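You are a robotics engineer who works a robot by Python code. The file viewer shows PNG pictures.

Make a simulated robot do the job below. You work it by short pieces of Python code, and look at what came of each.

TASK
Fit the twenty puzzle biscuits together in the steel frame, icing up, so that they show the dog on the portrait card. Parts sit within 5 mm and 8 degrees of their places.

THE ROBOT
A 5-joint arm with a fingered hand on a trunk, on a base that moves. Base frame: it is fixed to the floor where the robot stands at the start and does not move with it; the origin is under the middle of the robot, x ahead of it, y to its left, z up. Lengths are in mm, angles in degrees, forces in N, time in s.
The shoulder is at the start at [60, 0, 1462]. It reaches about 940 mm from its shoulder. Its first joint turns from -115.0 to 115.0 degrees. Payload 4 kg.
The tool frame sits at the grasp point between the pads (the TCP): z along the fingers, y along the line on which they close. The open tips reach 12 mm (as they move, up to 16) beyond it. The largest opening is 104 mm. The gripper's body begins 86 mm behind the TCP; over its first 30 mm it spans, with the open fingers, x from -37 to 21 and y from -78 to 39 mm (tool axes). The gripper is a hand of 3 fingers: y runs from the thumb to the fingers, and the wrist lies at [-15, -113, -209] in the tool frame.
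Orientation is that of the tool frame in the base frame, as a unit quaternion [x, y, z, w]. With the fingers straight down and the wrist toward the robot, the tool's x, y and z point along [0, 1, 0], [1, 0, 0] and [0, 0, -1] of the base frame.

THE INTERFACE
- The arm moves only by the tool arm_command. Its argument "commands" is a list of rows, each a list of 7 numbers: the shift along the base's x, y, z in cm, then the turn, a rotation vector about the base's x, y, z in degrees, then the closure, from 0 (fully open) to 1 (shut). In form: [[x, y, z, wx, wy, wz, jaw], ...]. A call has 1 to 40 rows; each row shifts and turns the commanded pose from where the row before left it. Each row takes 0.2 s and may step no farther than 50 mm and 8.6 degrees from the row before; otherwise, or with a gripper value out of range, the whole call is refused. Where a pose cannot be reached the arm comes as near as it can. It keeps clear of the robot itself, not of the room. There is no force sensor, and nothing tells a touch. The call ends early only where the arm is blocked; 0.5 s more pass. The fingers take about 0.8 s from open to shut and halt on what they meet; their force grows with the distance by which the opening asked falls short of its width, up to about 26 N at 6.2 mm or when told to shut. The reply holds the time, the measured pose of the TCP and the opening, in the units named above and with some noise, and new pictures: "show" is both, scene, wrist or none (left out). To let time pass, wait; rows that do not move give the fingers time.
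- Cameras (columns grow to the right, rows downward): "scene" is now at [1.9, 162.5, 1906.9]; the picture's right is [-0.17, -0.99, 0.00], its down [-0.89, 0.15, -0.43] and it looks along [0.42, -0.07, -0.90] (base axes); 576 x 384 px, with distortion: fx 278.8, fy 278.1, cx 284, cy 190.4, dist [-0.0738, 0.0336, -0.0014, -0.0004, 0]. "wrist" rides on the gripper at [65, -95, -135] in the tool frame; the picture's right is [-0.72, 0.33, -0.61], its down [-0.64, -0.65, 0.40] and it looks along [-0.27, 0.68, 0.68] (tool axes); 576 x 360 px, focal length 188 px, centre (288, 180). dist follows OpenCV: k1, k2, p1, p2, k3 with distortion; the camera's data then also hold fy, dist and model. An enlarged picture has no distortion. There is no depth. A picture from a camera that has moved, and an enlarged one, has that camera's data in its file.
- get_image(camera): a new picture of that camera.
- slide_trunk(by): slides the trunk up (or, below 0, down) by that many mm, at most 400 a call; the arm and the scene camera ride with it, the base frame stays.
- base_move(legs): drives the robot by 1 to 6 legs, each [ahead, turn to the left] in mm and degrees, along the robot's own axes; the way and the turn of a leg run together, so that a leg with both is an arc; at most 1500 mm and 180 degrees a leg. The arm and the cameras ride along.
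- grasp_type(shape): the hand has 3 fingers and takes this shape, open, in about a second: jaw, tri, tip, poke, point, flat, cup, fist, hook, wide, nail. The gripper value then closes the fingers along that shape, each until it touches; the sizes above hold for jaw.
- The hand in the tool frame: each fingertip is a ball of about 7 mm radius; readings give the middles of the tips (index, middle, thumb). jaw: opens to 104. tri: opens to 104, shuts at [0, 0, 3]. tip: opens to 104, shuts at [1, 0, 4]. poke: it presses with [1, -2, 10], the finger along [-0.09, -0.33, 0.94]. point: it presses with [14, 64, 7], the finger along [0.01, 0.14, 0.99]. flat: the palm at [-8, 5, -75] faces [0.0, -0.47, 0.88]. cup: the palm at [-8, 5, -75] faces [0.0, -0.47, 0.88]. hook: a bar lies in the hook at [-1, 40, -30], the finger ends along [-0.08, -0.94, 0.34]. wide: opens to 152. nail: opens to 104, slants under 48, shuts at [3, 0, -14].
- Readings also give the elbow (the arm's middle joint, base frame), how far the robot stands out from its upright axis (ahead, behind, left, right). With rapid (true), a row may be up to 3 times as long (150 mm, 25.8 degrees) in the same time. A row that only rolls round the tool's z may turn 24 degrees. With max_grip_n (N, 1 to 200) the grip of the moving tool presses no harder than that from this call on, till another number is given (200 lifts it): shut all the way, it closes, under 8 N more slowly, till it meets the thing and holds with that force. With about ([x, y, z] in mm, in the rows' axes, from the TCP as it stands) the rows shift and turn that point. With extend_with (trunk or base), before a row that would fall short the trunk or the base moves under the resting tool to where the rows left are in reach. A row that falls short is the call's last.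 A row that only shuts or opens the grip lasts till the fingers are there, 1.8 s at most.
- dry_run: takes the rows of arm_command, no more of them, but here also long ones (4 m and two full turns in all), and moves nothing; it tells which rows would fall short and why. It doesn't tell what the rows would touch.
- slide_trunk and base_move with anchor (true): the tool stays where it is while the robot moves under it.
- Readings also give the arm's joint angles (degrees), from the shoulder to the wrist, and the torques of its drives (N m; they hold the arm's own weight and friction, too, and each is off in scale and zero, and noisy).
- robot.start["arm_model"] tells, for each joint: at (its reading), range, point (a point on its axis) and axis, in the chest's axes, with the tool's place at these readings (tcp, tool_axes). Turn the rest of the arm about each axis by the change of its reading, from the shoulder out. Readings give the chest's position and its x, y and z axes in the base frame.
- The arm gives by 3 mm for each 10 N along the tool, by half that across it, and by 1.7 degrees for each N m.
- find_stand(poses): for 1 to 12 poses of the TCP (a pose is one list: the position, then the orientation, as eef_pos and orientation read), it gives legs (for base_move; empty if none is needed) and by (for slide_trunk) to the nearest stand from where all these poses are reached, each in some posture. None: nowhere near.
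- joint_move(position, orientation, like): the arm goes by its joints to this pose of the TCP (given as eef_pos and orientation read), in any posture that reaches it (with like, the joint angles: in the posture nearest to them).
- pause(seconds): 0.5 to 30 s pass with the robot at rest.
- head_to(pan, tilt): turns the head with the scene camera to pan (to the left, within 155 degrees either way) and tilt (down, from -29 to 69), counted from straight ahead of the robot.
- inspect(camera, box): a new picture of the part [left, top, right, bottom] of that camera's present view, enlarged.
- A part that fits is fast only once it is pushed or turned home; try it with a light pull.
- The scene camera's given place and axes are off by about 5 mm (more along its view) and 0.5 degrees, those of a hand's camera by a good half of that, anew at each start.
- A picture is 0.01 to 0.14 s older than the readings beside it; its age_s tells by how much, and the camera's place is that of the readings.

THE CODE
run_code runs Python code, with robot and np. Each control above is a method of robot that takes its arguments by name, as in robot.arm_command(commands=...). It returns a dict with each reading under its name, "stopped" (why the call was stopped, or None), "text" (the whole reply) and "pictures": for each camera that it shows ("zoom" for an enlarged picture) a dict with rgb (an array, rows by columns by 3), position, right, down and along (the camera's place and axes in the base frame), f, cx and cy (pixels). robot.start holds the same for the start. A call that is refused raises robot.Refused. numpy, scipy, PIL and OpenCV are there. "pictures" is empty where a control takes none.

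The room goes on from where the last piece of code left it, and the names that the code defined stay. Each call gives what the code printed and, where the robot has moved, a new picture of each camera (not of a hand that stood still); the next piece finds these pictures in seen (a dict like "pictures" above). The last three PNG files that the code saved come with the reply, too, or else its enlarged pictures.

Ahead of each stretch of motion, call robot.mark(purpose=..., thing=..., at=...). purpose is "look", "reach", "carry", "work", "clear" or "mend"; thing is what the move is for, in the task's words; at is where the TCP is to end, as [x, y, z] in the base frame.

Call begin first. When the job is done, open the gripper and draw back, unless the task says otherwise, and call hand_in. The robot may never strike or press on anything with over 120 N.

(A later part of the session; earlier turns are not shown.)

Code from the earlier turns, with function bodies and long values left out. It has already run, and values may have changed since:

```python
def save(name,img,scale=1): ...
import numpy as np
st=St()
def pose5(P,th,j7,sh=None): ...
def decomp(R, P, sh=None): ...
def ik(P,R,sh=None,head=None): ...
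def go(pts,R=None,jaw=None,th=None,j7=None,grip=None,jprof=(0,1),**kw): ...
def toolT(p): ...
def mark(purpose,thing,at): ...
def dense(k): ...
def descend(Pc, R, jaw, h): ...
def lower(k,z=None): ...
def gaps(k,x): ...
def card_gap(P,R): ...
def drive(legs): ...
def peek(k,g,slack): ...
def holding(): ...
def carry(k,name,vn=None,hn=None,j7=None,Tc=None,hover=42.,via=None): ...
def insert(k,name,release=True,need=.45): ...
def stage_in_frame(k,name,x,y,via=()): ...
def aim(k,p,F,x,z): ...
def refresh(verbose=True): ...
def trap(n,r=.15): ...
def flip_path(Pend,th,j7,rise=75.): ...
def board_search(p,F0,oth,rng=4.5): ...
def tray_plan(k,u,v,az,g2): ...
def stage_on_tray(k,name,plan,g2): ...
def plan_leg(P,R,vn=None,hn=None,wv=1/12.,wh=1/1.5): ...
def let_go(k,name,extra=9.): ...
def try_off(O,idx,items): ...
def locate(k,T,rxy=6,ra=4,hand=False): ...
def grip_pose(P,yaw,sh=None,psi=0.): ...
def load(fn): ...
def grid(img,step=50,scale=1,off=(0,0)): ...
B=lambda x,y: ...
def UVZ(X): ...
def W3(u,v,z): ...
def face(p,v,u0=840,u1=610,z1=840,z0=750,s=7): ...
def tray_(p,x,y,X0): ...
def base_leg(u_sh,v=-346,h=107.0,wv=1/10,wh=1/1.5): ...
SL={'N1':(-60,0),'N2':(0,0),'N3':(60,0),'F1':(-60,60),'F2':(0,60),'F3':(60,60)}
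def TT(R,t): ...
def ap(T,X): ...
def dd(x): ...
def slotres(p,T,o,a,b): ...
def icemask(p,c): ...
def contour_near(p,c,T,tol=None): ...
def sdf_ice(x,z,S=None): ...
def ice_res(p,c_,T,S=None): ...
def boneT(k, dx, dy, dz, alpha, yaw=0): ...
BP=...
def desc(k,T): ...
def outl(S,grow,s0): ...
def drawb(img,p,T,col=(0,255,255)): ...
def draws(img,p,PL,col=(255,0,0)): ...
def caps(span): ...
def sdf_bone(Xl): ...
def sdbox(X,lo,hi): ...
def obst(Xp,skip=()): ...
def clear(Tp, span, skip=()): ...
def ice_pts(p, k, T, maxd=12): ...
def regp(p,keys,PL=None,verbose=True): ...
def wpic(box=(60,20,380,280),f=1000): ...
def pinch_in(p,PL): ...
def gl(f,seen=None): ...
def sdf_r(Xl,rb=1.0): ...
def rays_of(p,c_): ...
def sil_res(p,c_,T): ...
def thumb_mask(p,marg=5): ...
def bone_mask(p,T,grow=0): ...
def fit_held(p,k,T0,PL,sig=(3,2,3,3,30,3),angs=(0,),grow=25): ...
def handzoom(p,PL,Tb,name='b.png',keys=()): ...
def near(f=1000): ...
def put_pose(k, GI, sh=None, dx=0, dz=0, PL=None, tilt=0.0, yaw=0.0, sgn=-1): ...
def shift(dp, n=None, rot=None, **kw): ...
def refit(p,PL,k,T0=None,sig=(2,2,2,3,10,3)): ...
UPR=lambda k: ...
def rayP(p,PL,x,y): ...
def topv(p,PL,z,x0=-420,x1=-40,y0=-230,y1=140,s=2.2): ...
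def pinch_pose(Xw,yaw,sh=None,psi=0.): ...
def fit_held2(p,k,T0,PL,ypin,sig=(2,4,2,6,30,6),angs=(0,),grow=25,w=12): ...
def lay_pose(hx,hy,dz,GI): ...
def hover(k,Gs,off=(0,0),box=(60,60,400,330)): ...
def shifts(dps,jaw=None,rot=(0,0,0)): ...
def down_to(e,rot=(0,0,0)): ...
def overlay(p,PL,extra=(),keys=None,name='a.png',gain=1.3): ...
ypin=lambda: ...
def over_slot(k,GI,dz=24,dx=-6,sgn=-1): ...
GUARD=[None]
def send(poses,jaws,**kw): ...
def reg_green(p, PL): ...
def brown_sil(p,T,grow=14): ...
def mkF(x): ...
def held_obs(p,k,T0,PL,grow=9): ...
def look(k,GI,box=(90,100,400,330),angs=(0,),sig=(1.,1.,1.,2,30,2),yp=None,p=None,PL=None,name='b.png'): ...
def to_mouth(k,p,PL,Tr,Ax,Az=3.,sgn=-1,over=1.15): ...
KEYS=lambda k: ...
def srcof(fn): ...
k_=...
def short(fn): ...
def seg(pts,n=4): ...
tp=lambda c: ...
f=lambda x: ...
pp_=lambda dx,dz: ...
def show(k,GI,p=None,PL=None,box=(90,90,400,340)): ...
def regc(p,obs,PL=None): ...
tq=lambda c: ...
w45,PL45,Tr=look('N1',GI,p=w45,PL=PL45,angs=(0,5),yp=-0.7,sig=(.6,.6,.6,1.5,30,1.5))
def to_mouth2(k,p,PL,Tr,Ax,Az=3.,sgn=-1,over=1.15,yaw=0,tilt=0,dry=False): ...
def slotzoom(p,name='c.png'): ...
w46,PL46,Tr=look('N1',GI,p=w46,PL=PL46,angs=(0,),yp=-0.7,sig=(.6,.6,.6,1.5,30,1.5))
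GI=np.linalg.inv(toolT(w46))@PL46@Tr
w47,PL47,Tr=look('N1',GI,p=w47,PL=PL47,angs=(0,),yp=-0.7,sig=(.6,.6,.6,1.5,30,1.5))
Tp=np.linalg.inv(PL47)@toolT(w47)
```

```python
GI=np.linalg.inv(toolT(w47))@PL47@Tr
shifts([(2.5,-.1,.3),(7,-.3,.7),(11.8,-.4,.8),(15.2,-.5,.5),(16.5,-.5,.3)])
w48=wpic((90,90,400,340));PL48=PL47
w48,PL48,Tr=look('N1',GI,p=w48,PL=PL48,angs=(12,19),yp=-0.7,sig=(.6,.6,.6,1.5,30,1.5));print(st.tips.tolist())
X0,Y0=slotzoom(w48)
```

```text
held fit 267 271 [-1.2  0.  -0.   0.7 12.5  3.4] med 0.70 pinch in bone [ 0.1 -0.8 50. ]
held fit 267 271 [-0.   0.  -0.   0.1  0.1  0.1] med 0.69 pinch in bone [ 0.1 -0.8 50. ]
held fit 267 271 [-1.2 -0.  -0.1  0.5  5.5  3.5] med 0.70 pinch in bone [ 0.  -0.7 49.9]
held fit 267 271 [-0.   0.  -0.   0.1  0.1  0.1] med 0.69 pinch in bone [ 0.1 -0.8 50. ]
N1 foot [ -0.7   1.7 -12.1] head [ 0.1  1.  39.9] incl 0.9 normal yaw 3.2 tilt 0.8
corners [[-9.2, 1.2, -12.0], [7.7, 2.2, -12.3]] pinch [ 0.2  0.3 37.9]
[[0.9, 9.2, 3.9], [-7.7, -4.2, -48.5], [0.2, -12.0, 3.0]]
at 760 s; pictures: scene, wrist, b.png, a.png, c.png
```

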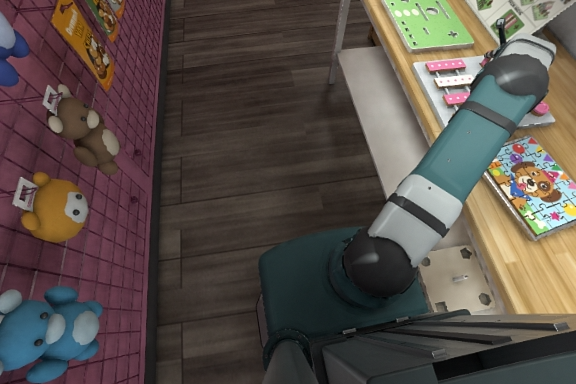

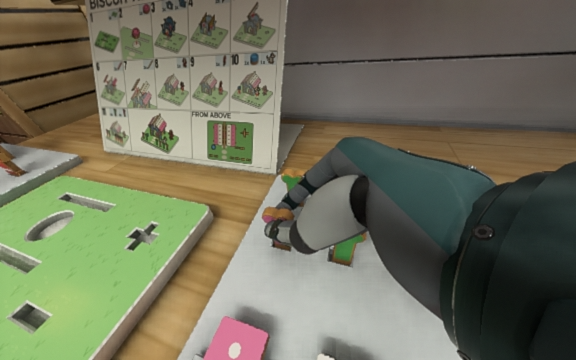

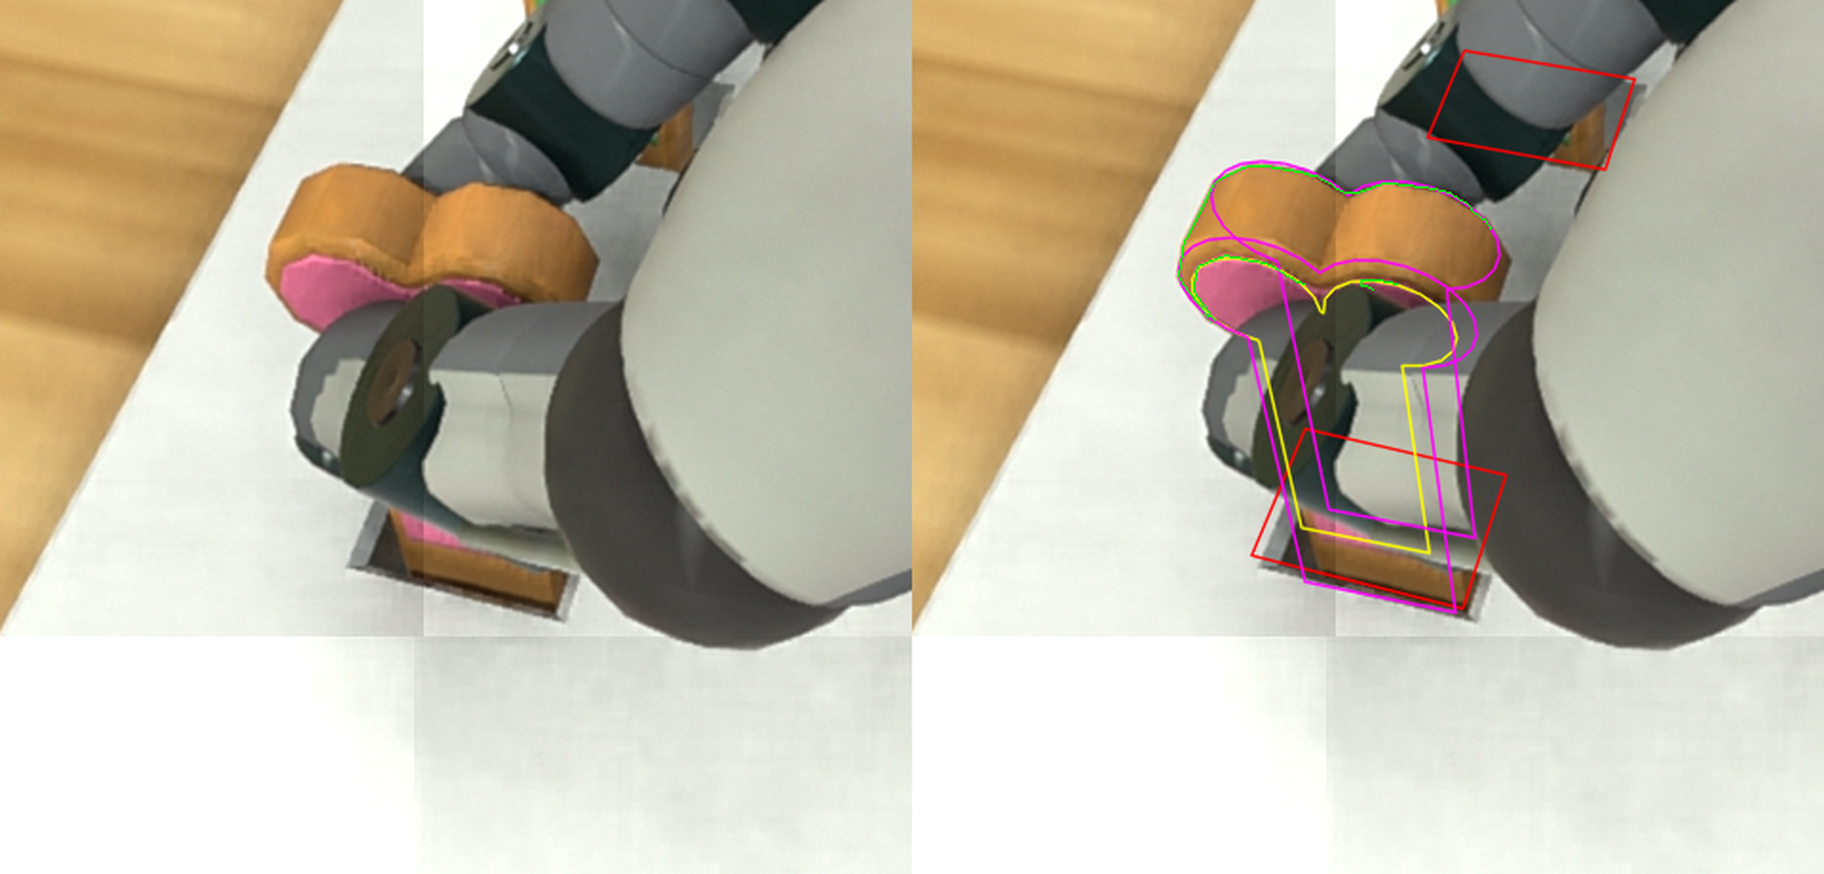

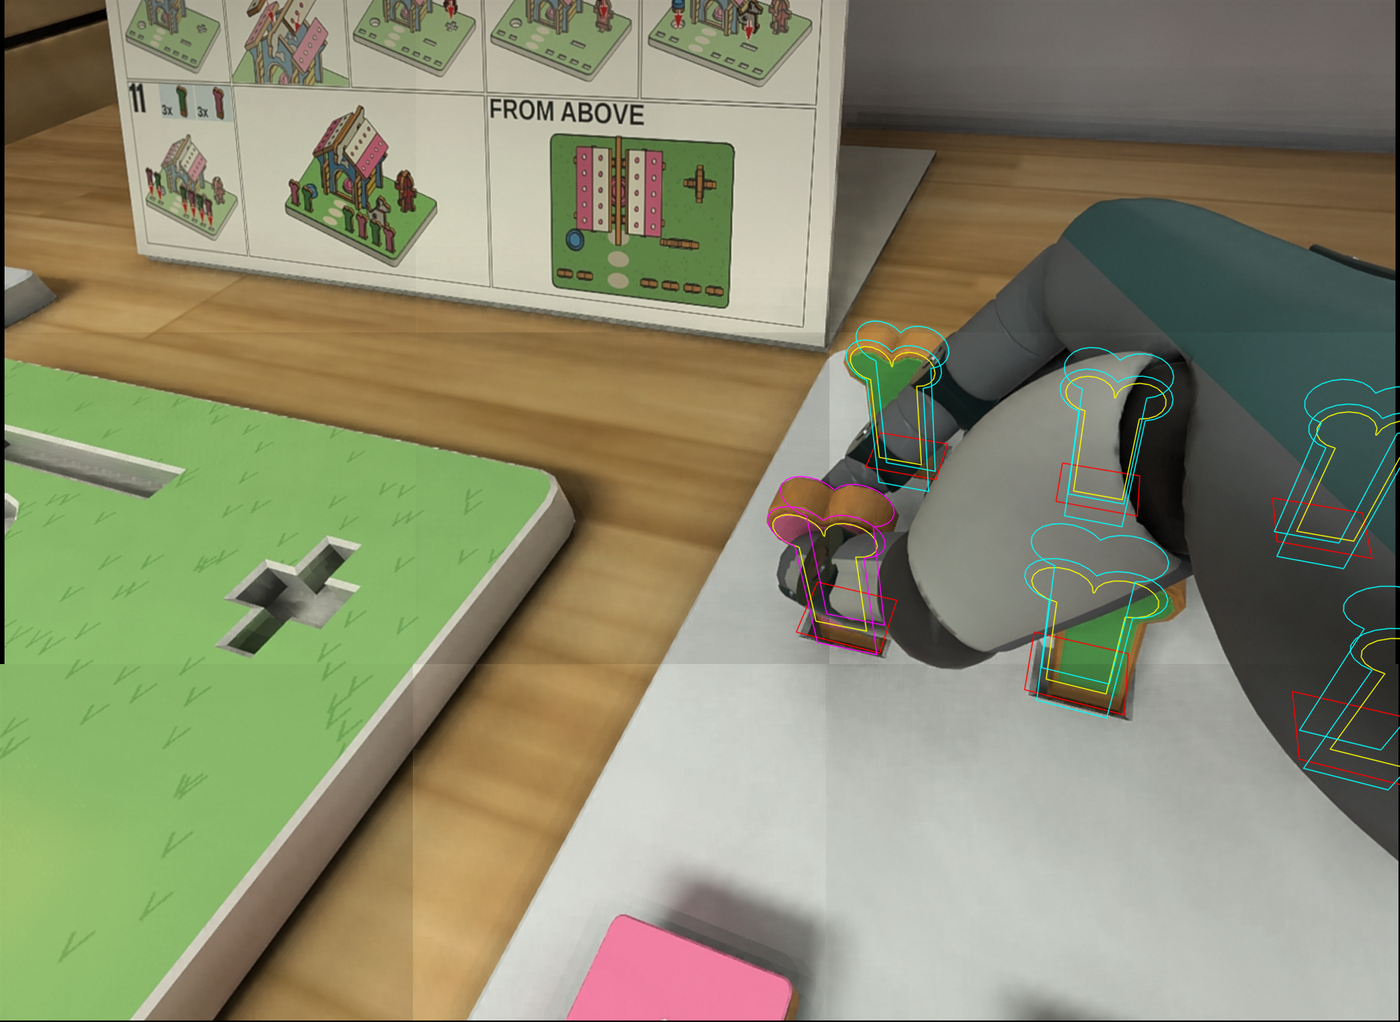

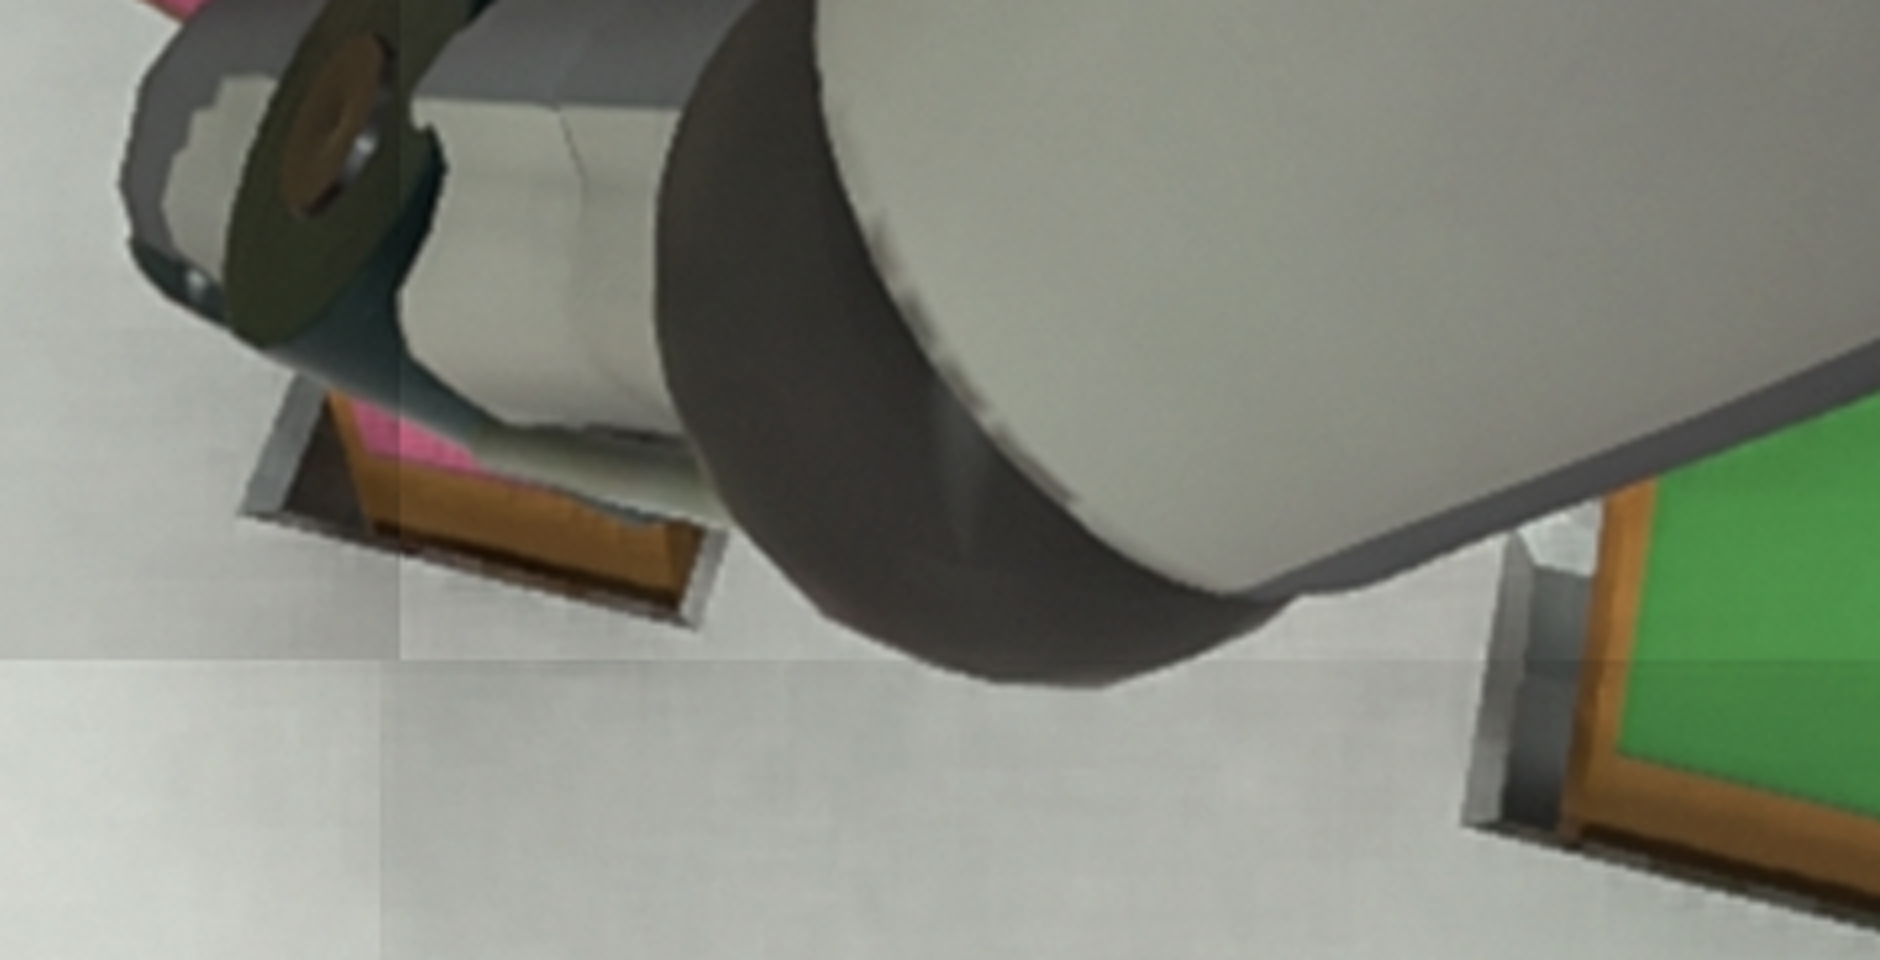

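```python
PL48=regc(w48,[('N1',-1,-1,tq((237,514))),('N1',1,-1,tq((698,630))),('N2',-1,-1,tq((1459,824))),('N2',-1,1,tq((1511,528)))],PL=PL47)
print(np.round(pinch_in(w48,PL48)[:3,3]-np.r_[SL['N1'],0],1))
BP['N1']=UPR('N1')
Tp=np.linalg.inv(PL48)@toolT(w48)
for dz in (0,10,20,30):
    T_=Tp.copy();T_[2,3]+=dz;print(dz,clear(T_,42))
mark('clear','left near bone biscuit',st.cp+[0,0,75])
r=send([(st.cp,st.cR)],[0.735]);print(st.tips.tolist())
assert st.tips[2][1]<-18 and st.tips[0][1]>17
shifts([(0,0,4),(0,0,14),(0,0,30),(0,-3,50),(2,-10,68),(4,-16,76)])
w49=wpic((150,100,470,350));overlay(w49,PL48,name='c.png',gain=1.1)
```

```text
plate [ 1.14 -0.55 -1.52 -0.09  0.14 -0.11] [ 1.9  0.5 -2.4  0.1  0.4  1.3  0.1 -1.9]
[-1.   0.7 39.2]
0 {'N2': (9.9, 'mid'), 'F2': (23.1, 'mid'), 'F1': (16.7, 'idx'), 'N1': (6.0, 'th')}
10 {'N2': (16.9, 'mid'), 'F1': (20.1, 'idx'), 'N1': (6.1, 'th')}
20 {'N1': (9.4, 'th')}
30 {'N1': (16.4, 'th')}
[[-0.1, 20.5, 4.3], [-7.7, -3.4, -47.8], [-1.2, -21.7, 2.5]]
at 763 s; pictures: scene, wrist, c.png
```

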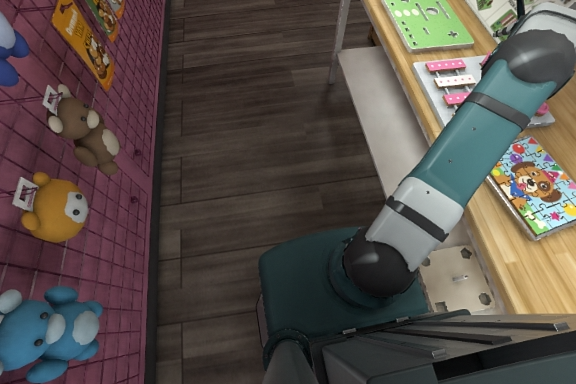

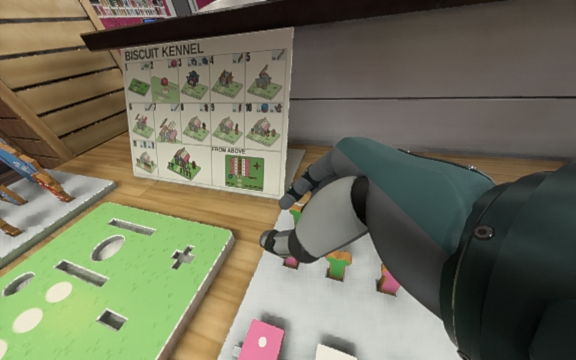

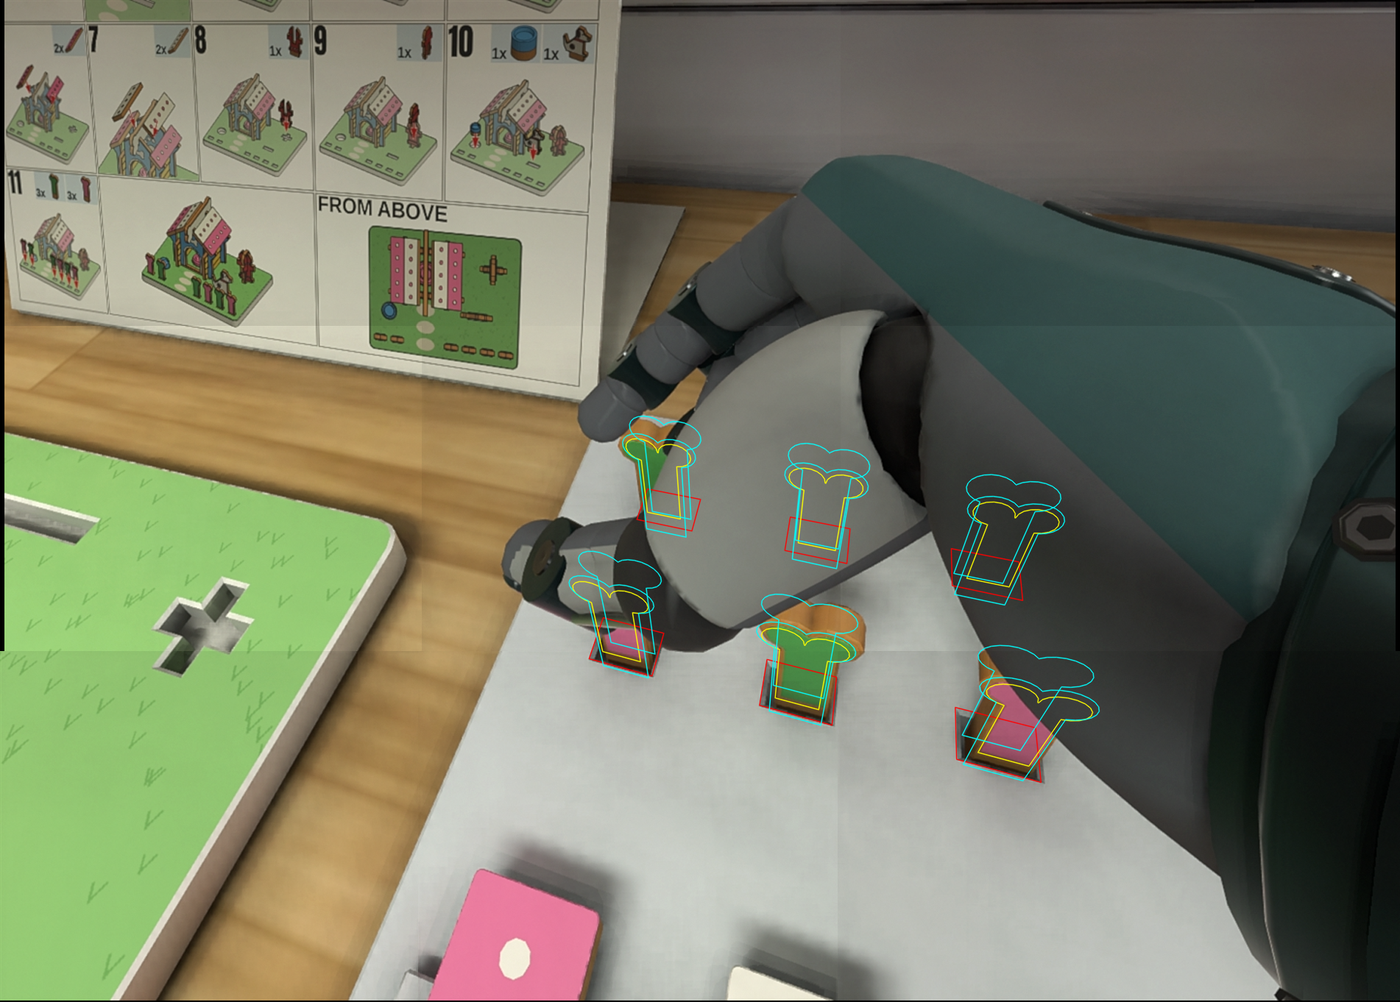

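```python
Pf=W3(690,-70,960);print(UVZ(st.cp),decomp(st.cR,st.cp))
th_,j7_,_=decomp(st.cR,st.cp)
Rf=pose5(Pf,th_,j7_);print(ik(Pf,Rf))
mark('clear','hand, away from the biscuits',Pf)
GUARD[0]=20
go([W3(735,170,935),Pf],th=th_,j7=j7_,jaw=0.0,jprof=(0.3,0.9),vmax=40.)
GUARD[0]=None
print(UVZ(st.p),st.tips.tolist())
```

```text
[742.193273   249.9134643  884.53248476] (np.float64(122.03984340301785), np.float64(57.14519688405267), np.float64(0.004668503762445653))
Traceback (most recent call last):
  File "code206", line 3, in <module>
    Rf=pose5(Pf,th_,j7_);print(ik(Pf,Rf))
                               ~~^^^^^^^
ValueError: setting an array element with a sequence. The requested array has an inhomogeneous shape after 1 dimensions. The detected shape was (2,) + inhomogeneous part.
at 763 s; pictures: none, as the robot has not moved
```

```python
_,Rf=pose5(Pf,th_,j7_);k_=ik(Pf,Rf);print(k_)
assert k_['d']<690 and abs(k_['j6'])<60
mark('clear','hand, away from the biscuits',Pf)
GUARD[0]=20
go([W3(735,170,935),Pf],th=th_,j7=j7_,jaw=0.0,jprof=(0.3,0.9),vmax=40.)
GUARD[0]=None
print(UVZ(st.p),st.tips.tolist())
```

```text
Traceback (most recent call last):
  File "code207", line 1, in <module>
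    _,Rf=pose5(Pf,th_,j7_);k_=ik(Pf,Rf);print(k_)
                              ~~^^^^^^^
ValueError: matmul: Input operand 0 does not have enough dimensions (has 0, gufunc core with signature (n?,k),(k,m?)->(n?,m?) requires 1)
at 763 s; pictures: none, as the robot has not moved
```

```python
Rf=pose5(Pf,th_,j7_)[0];assert np.shape(Rf)==(3,3);k_=ik(Pf,Rf);print(k_)
assert k_['d']<690 and abs(k_['j6'])<60
mark('clear','hand, away from the biscuits',Pf)
GUARD[0]=20
go([W3(735,170,935),Pf],th=th_,j7=j7_,jaw=0.0,jprof=(0.3,0.9),vmax=40.)
GUARD[0]=None
print(UVZ(st.p),st.tips.tolist())
```

```text
{'j1': np.float64(32.1), 'j2': np.float64(15.0), 'j4': np.float64(106.9), 'j6': np.float64(0.1), 'j7': np.float64(57.1), 'd': 416, 'err': np.float64(0.0)}
least clearance (99,)
[692.19082582 -70.00148904 961.9       ] [[-0.2, 56.0, 3.0], [-7.7, -3.4, -47.8], [0.3, -60.0, 0.6]]
at 766 s; pictures: scene, wrist
```

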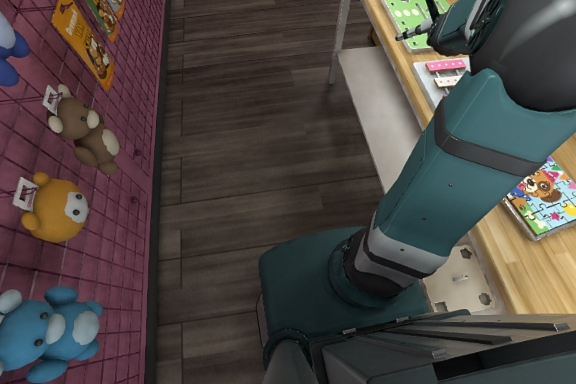

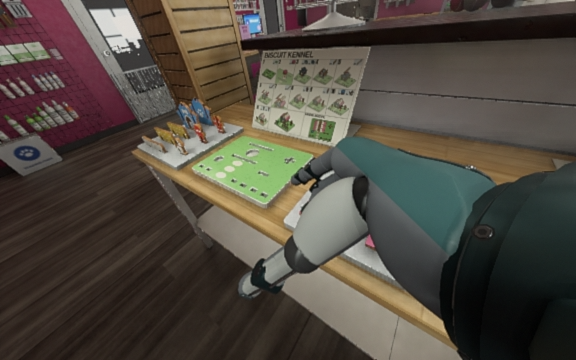

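```python
Pf=W3(700,-350,960);Rf=pose5(Pf,th_,j7_)[0];k_=ik(Pf,Rf);print(k_)
assert k_['d']<690 and abs(k_['j6'])<60
mark('clear','hand, away from the biscuits',Pf)
go([W3(715,-210,960),Pf],th=th_,j7=j7_,vmax=42.)
print(UVZ(st.p))
z1=robot.inspect(camera='scene',box=[470,125,576,245])['pictures']['zoom']
z2=robot.inspect(camera='scene',box=[460,35,566,135])['pictures']['zoom']
save('a.png',z1['rgb'],2);save('b.png',z2['rgb'],2)
```

```text
{'j1': np.float64(4.1), 'j2': np.float64(6.8), 'j4': np.float64(116.9), 'j6': np.float64(-1.7), 'j7': np.float64(57.1), 'd': 365, 'err': np.float64(0.0)}
[ 700.89374347 -350.67489217  955.9       ]
at 769 s; pictures: scene, wrist, a.png, b.png
```

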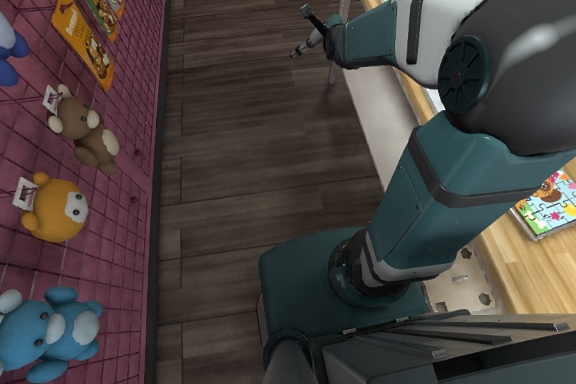

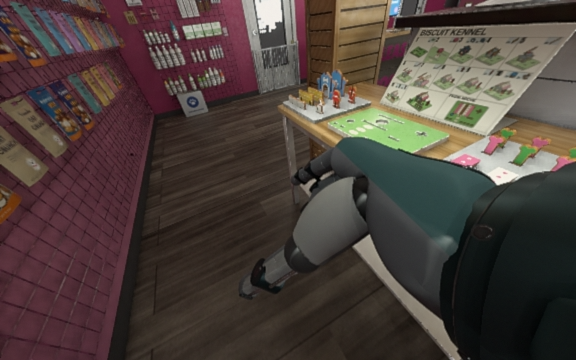

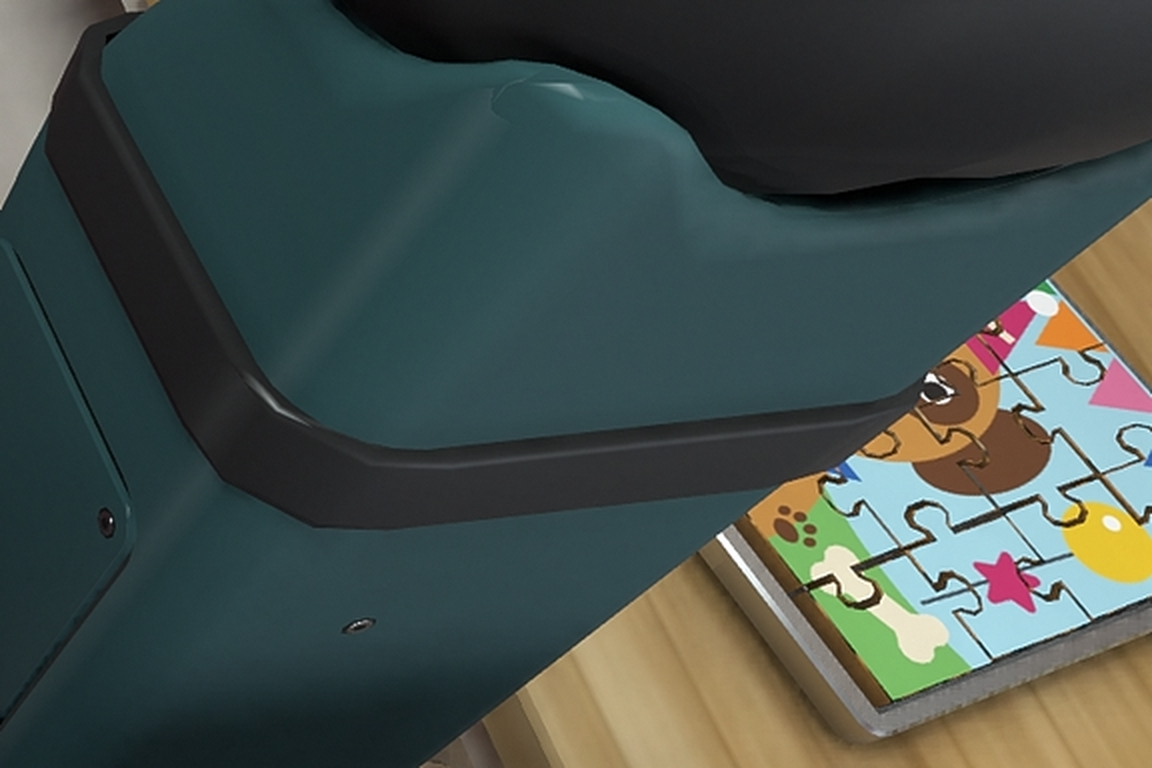

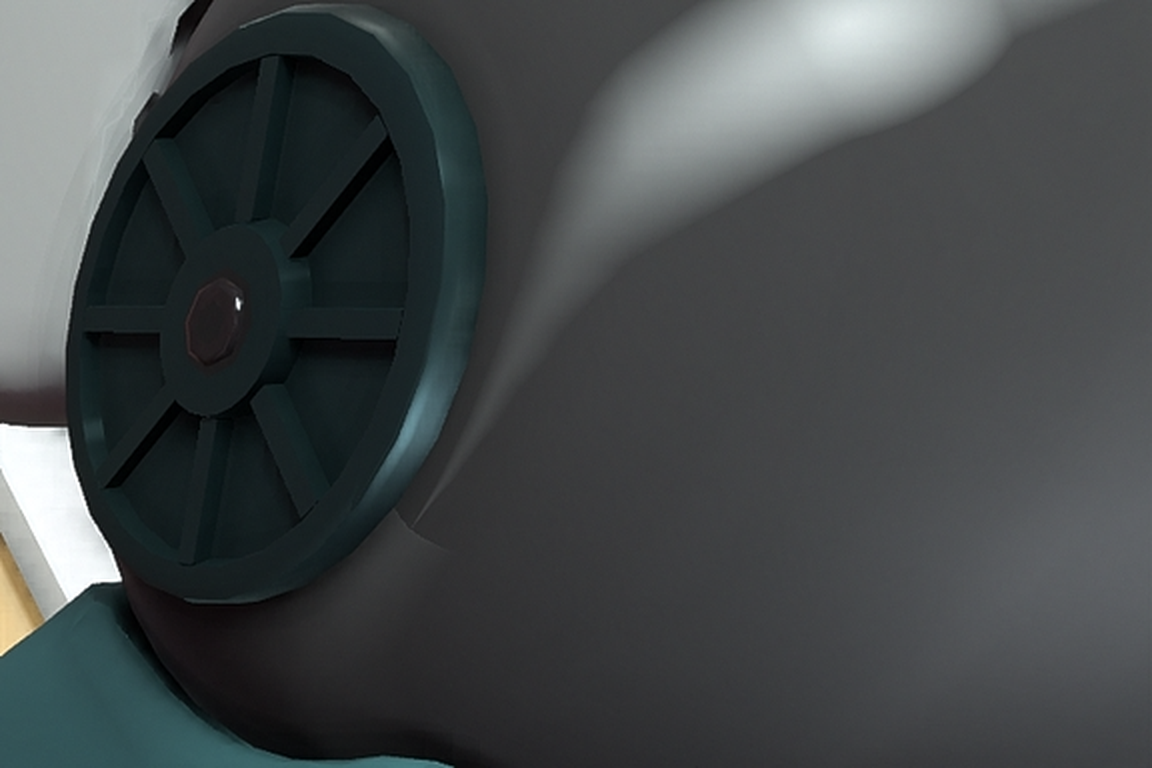

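```python
z3=robot.inspect(camera='wrist',box=[455,110,576,190])['pictures']['zoom']
save('a.png',z3['rgb'],2.5)
z4=robot.inspect(camera='wrist',box=[270,20,576,190])['pictures']['zoom']
save('b.png',z4['rgb'],2.5)
```

```text
at 772 s; pictures: a.png, b.png
```

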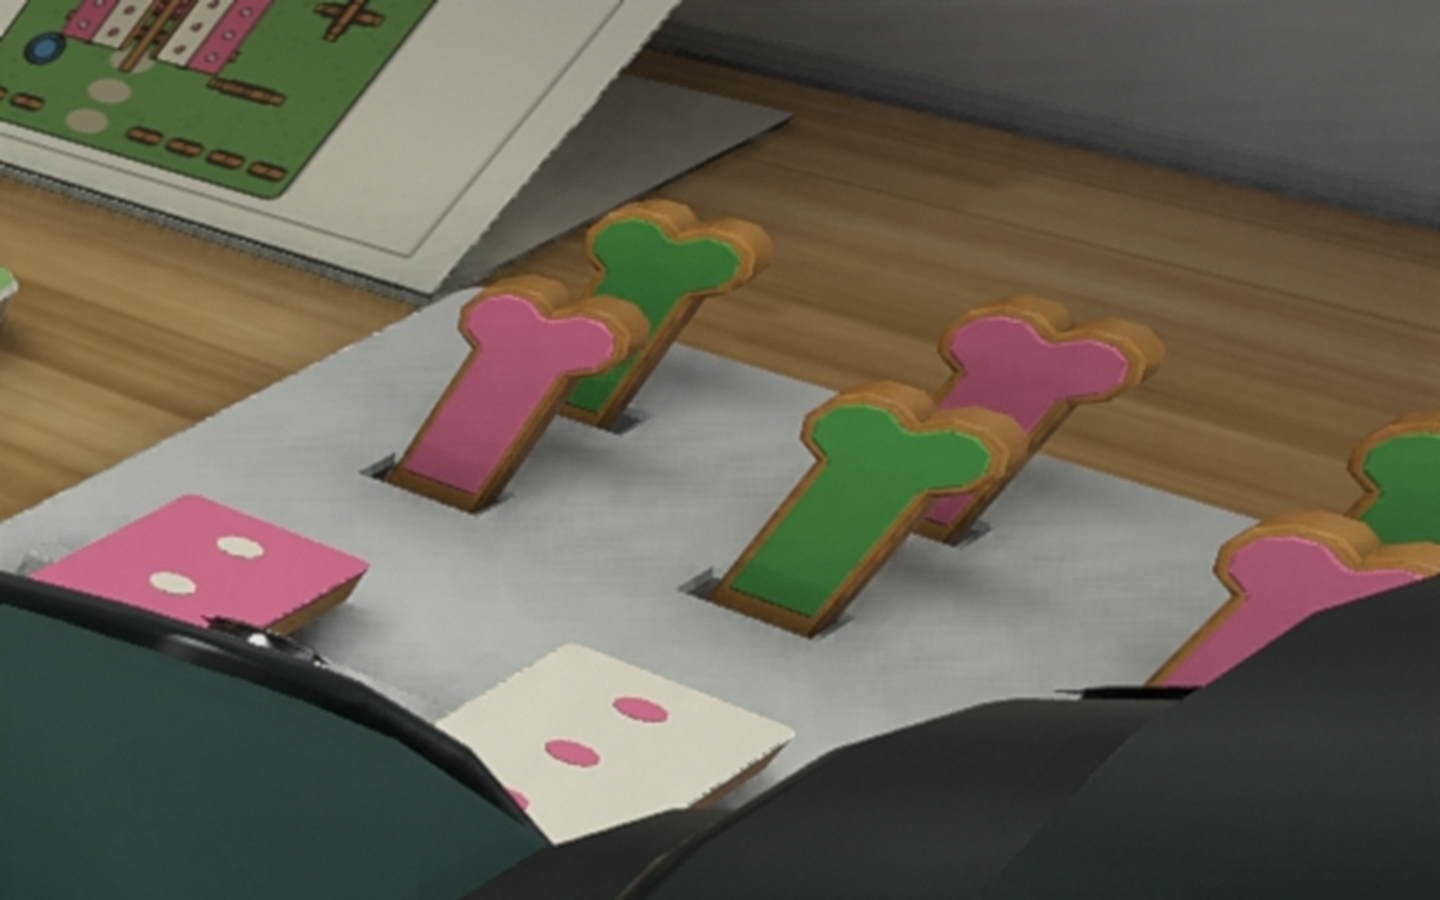

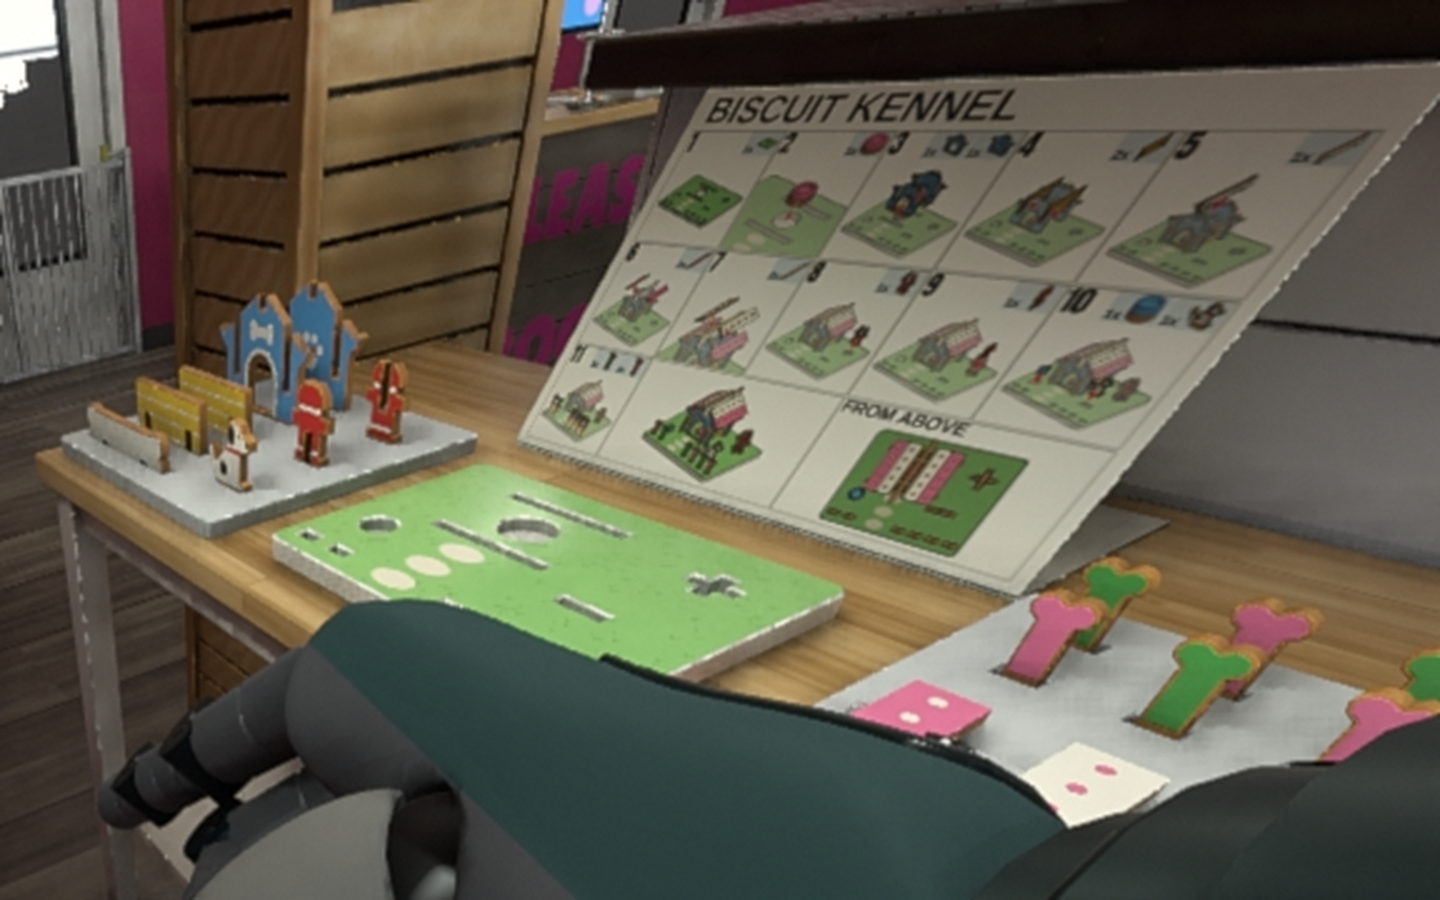

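Request:
hand_in()

```text
Handed in.
```

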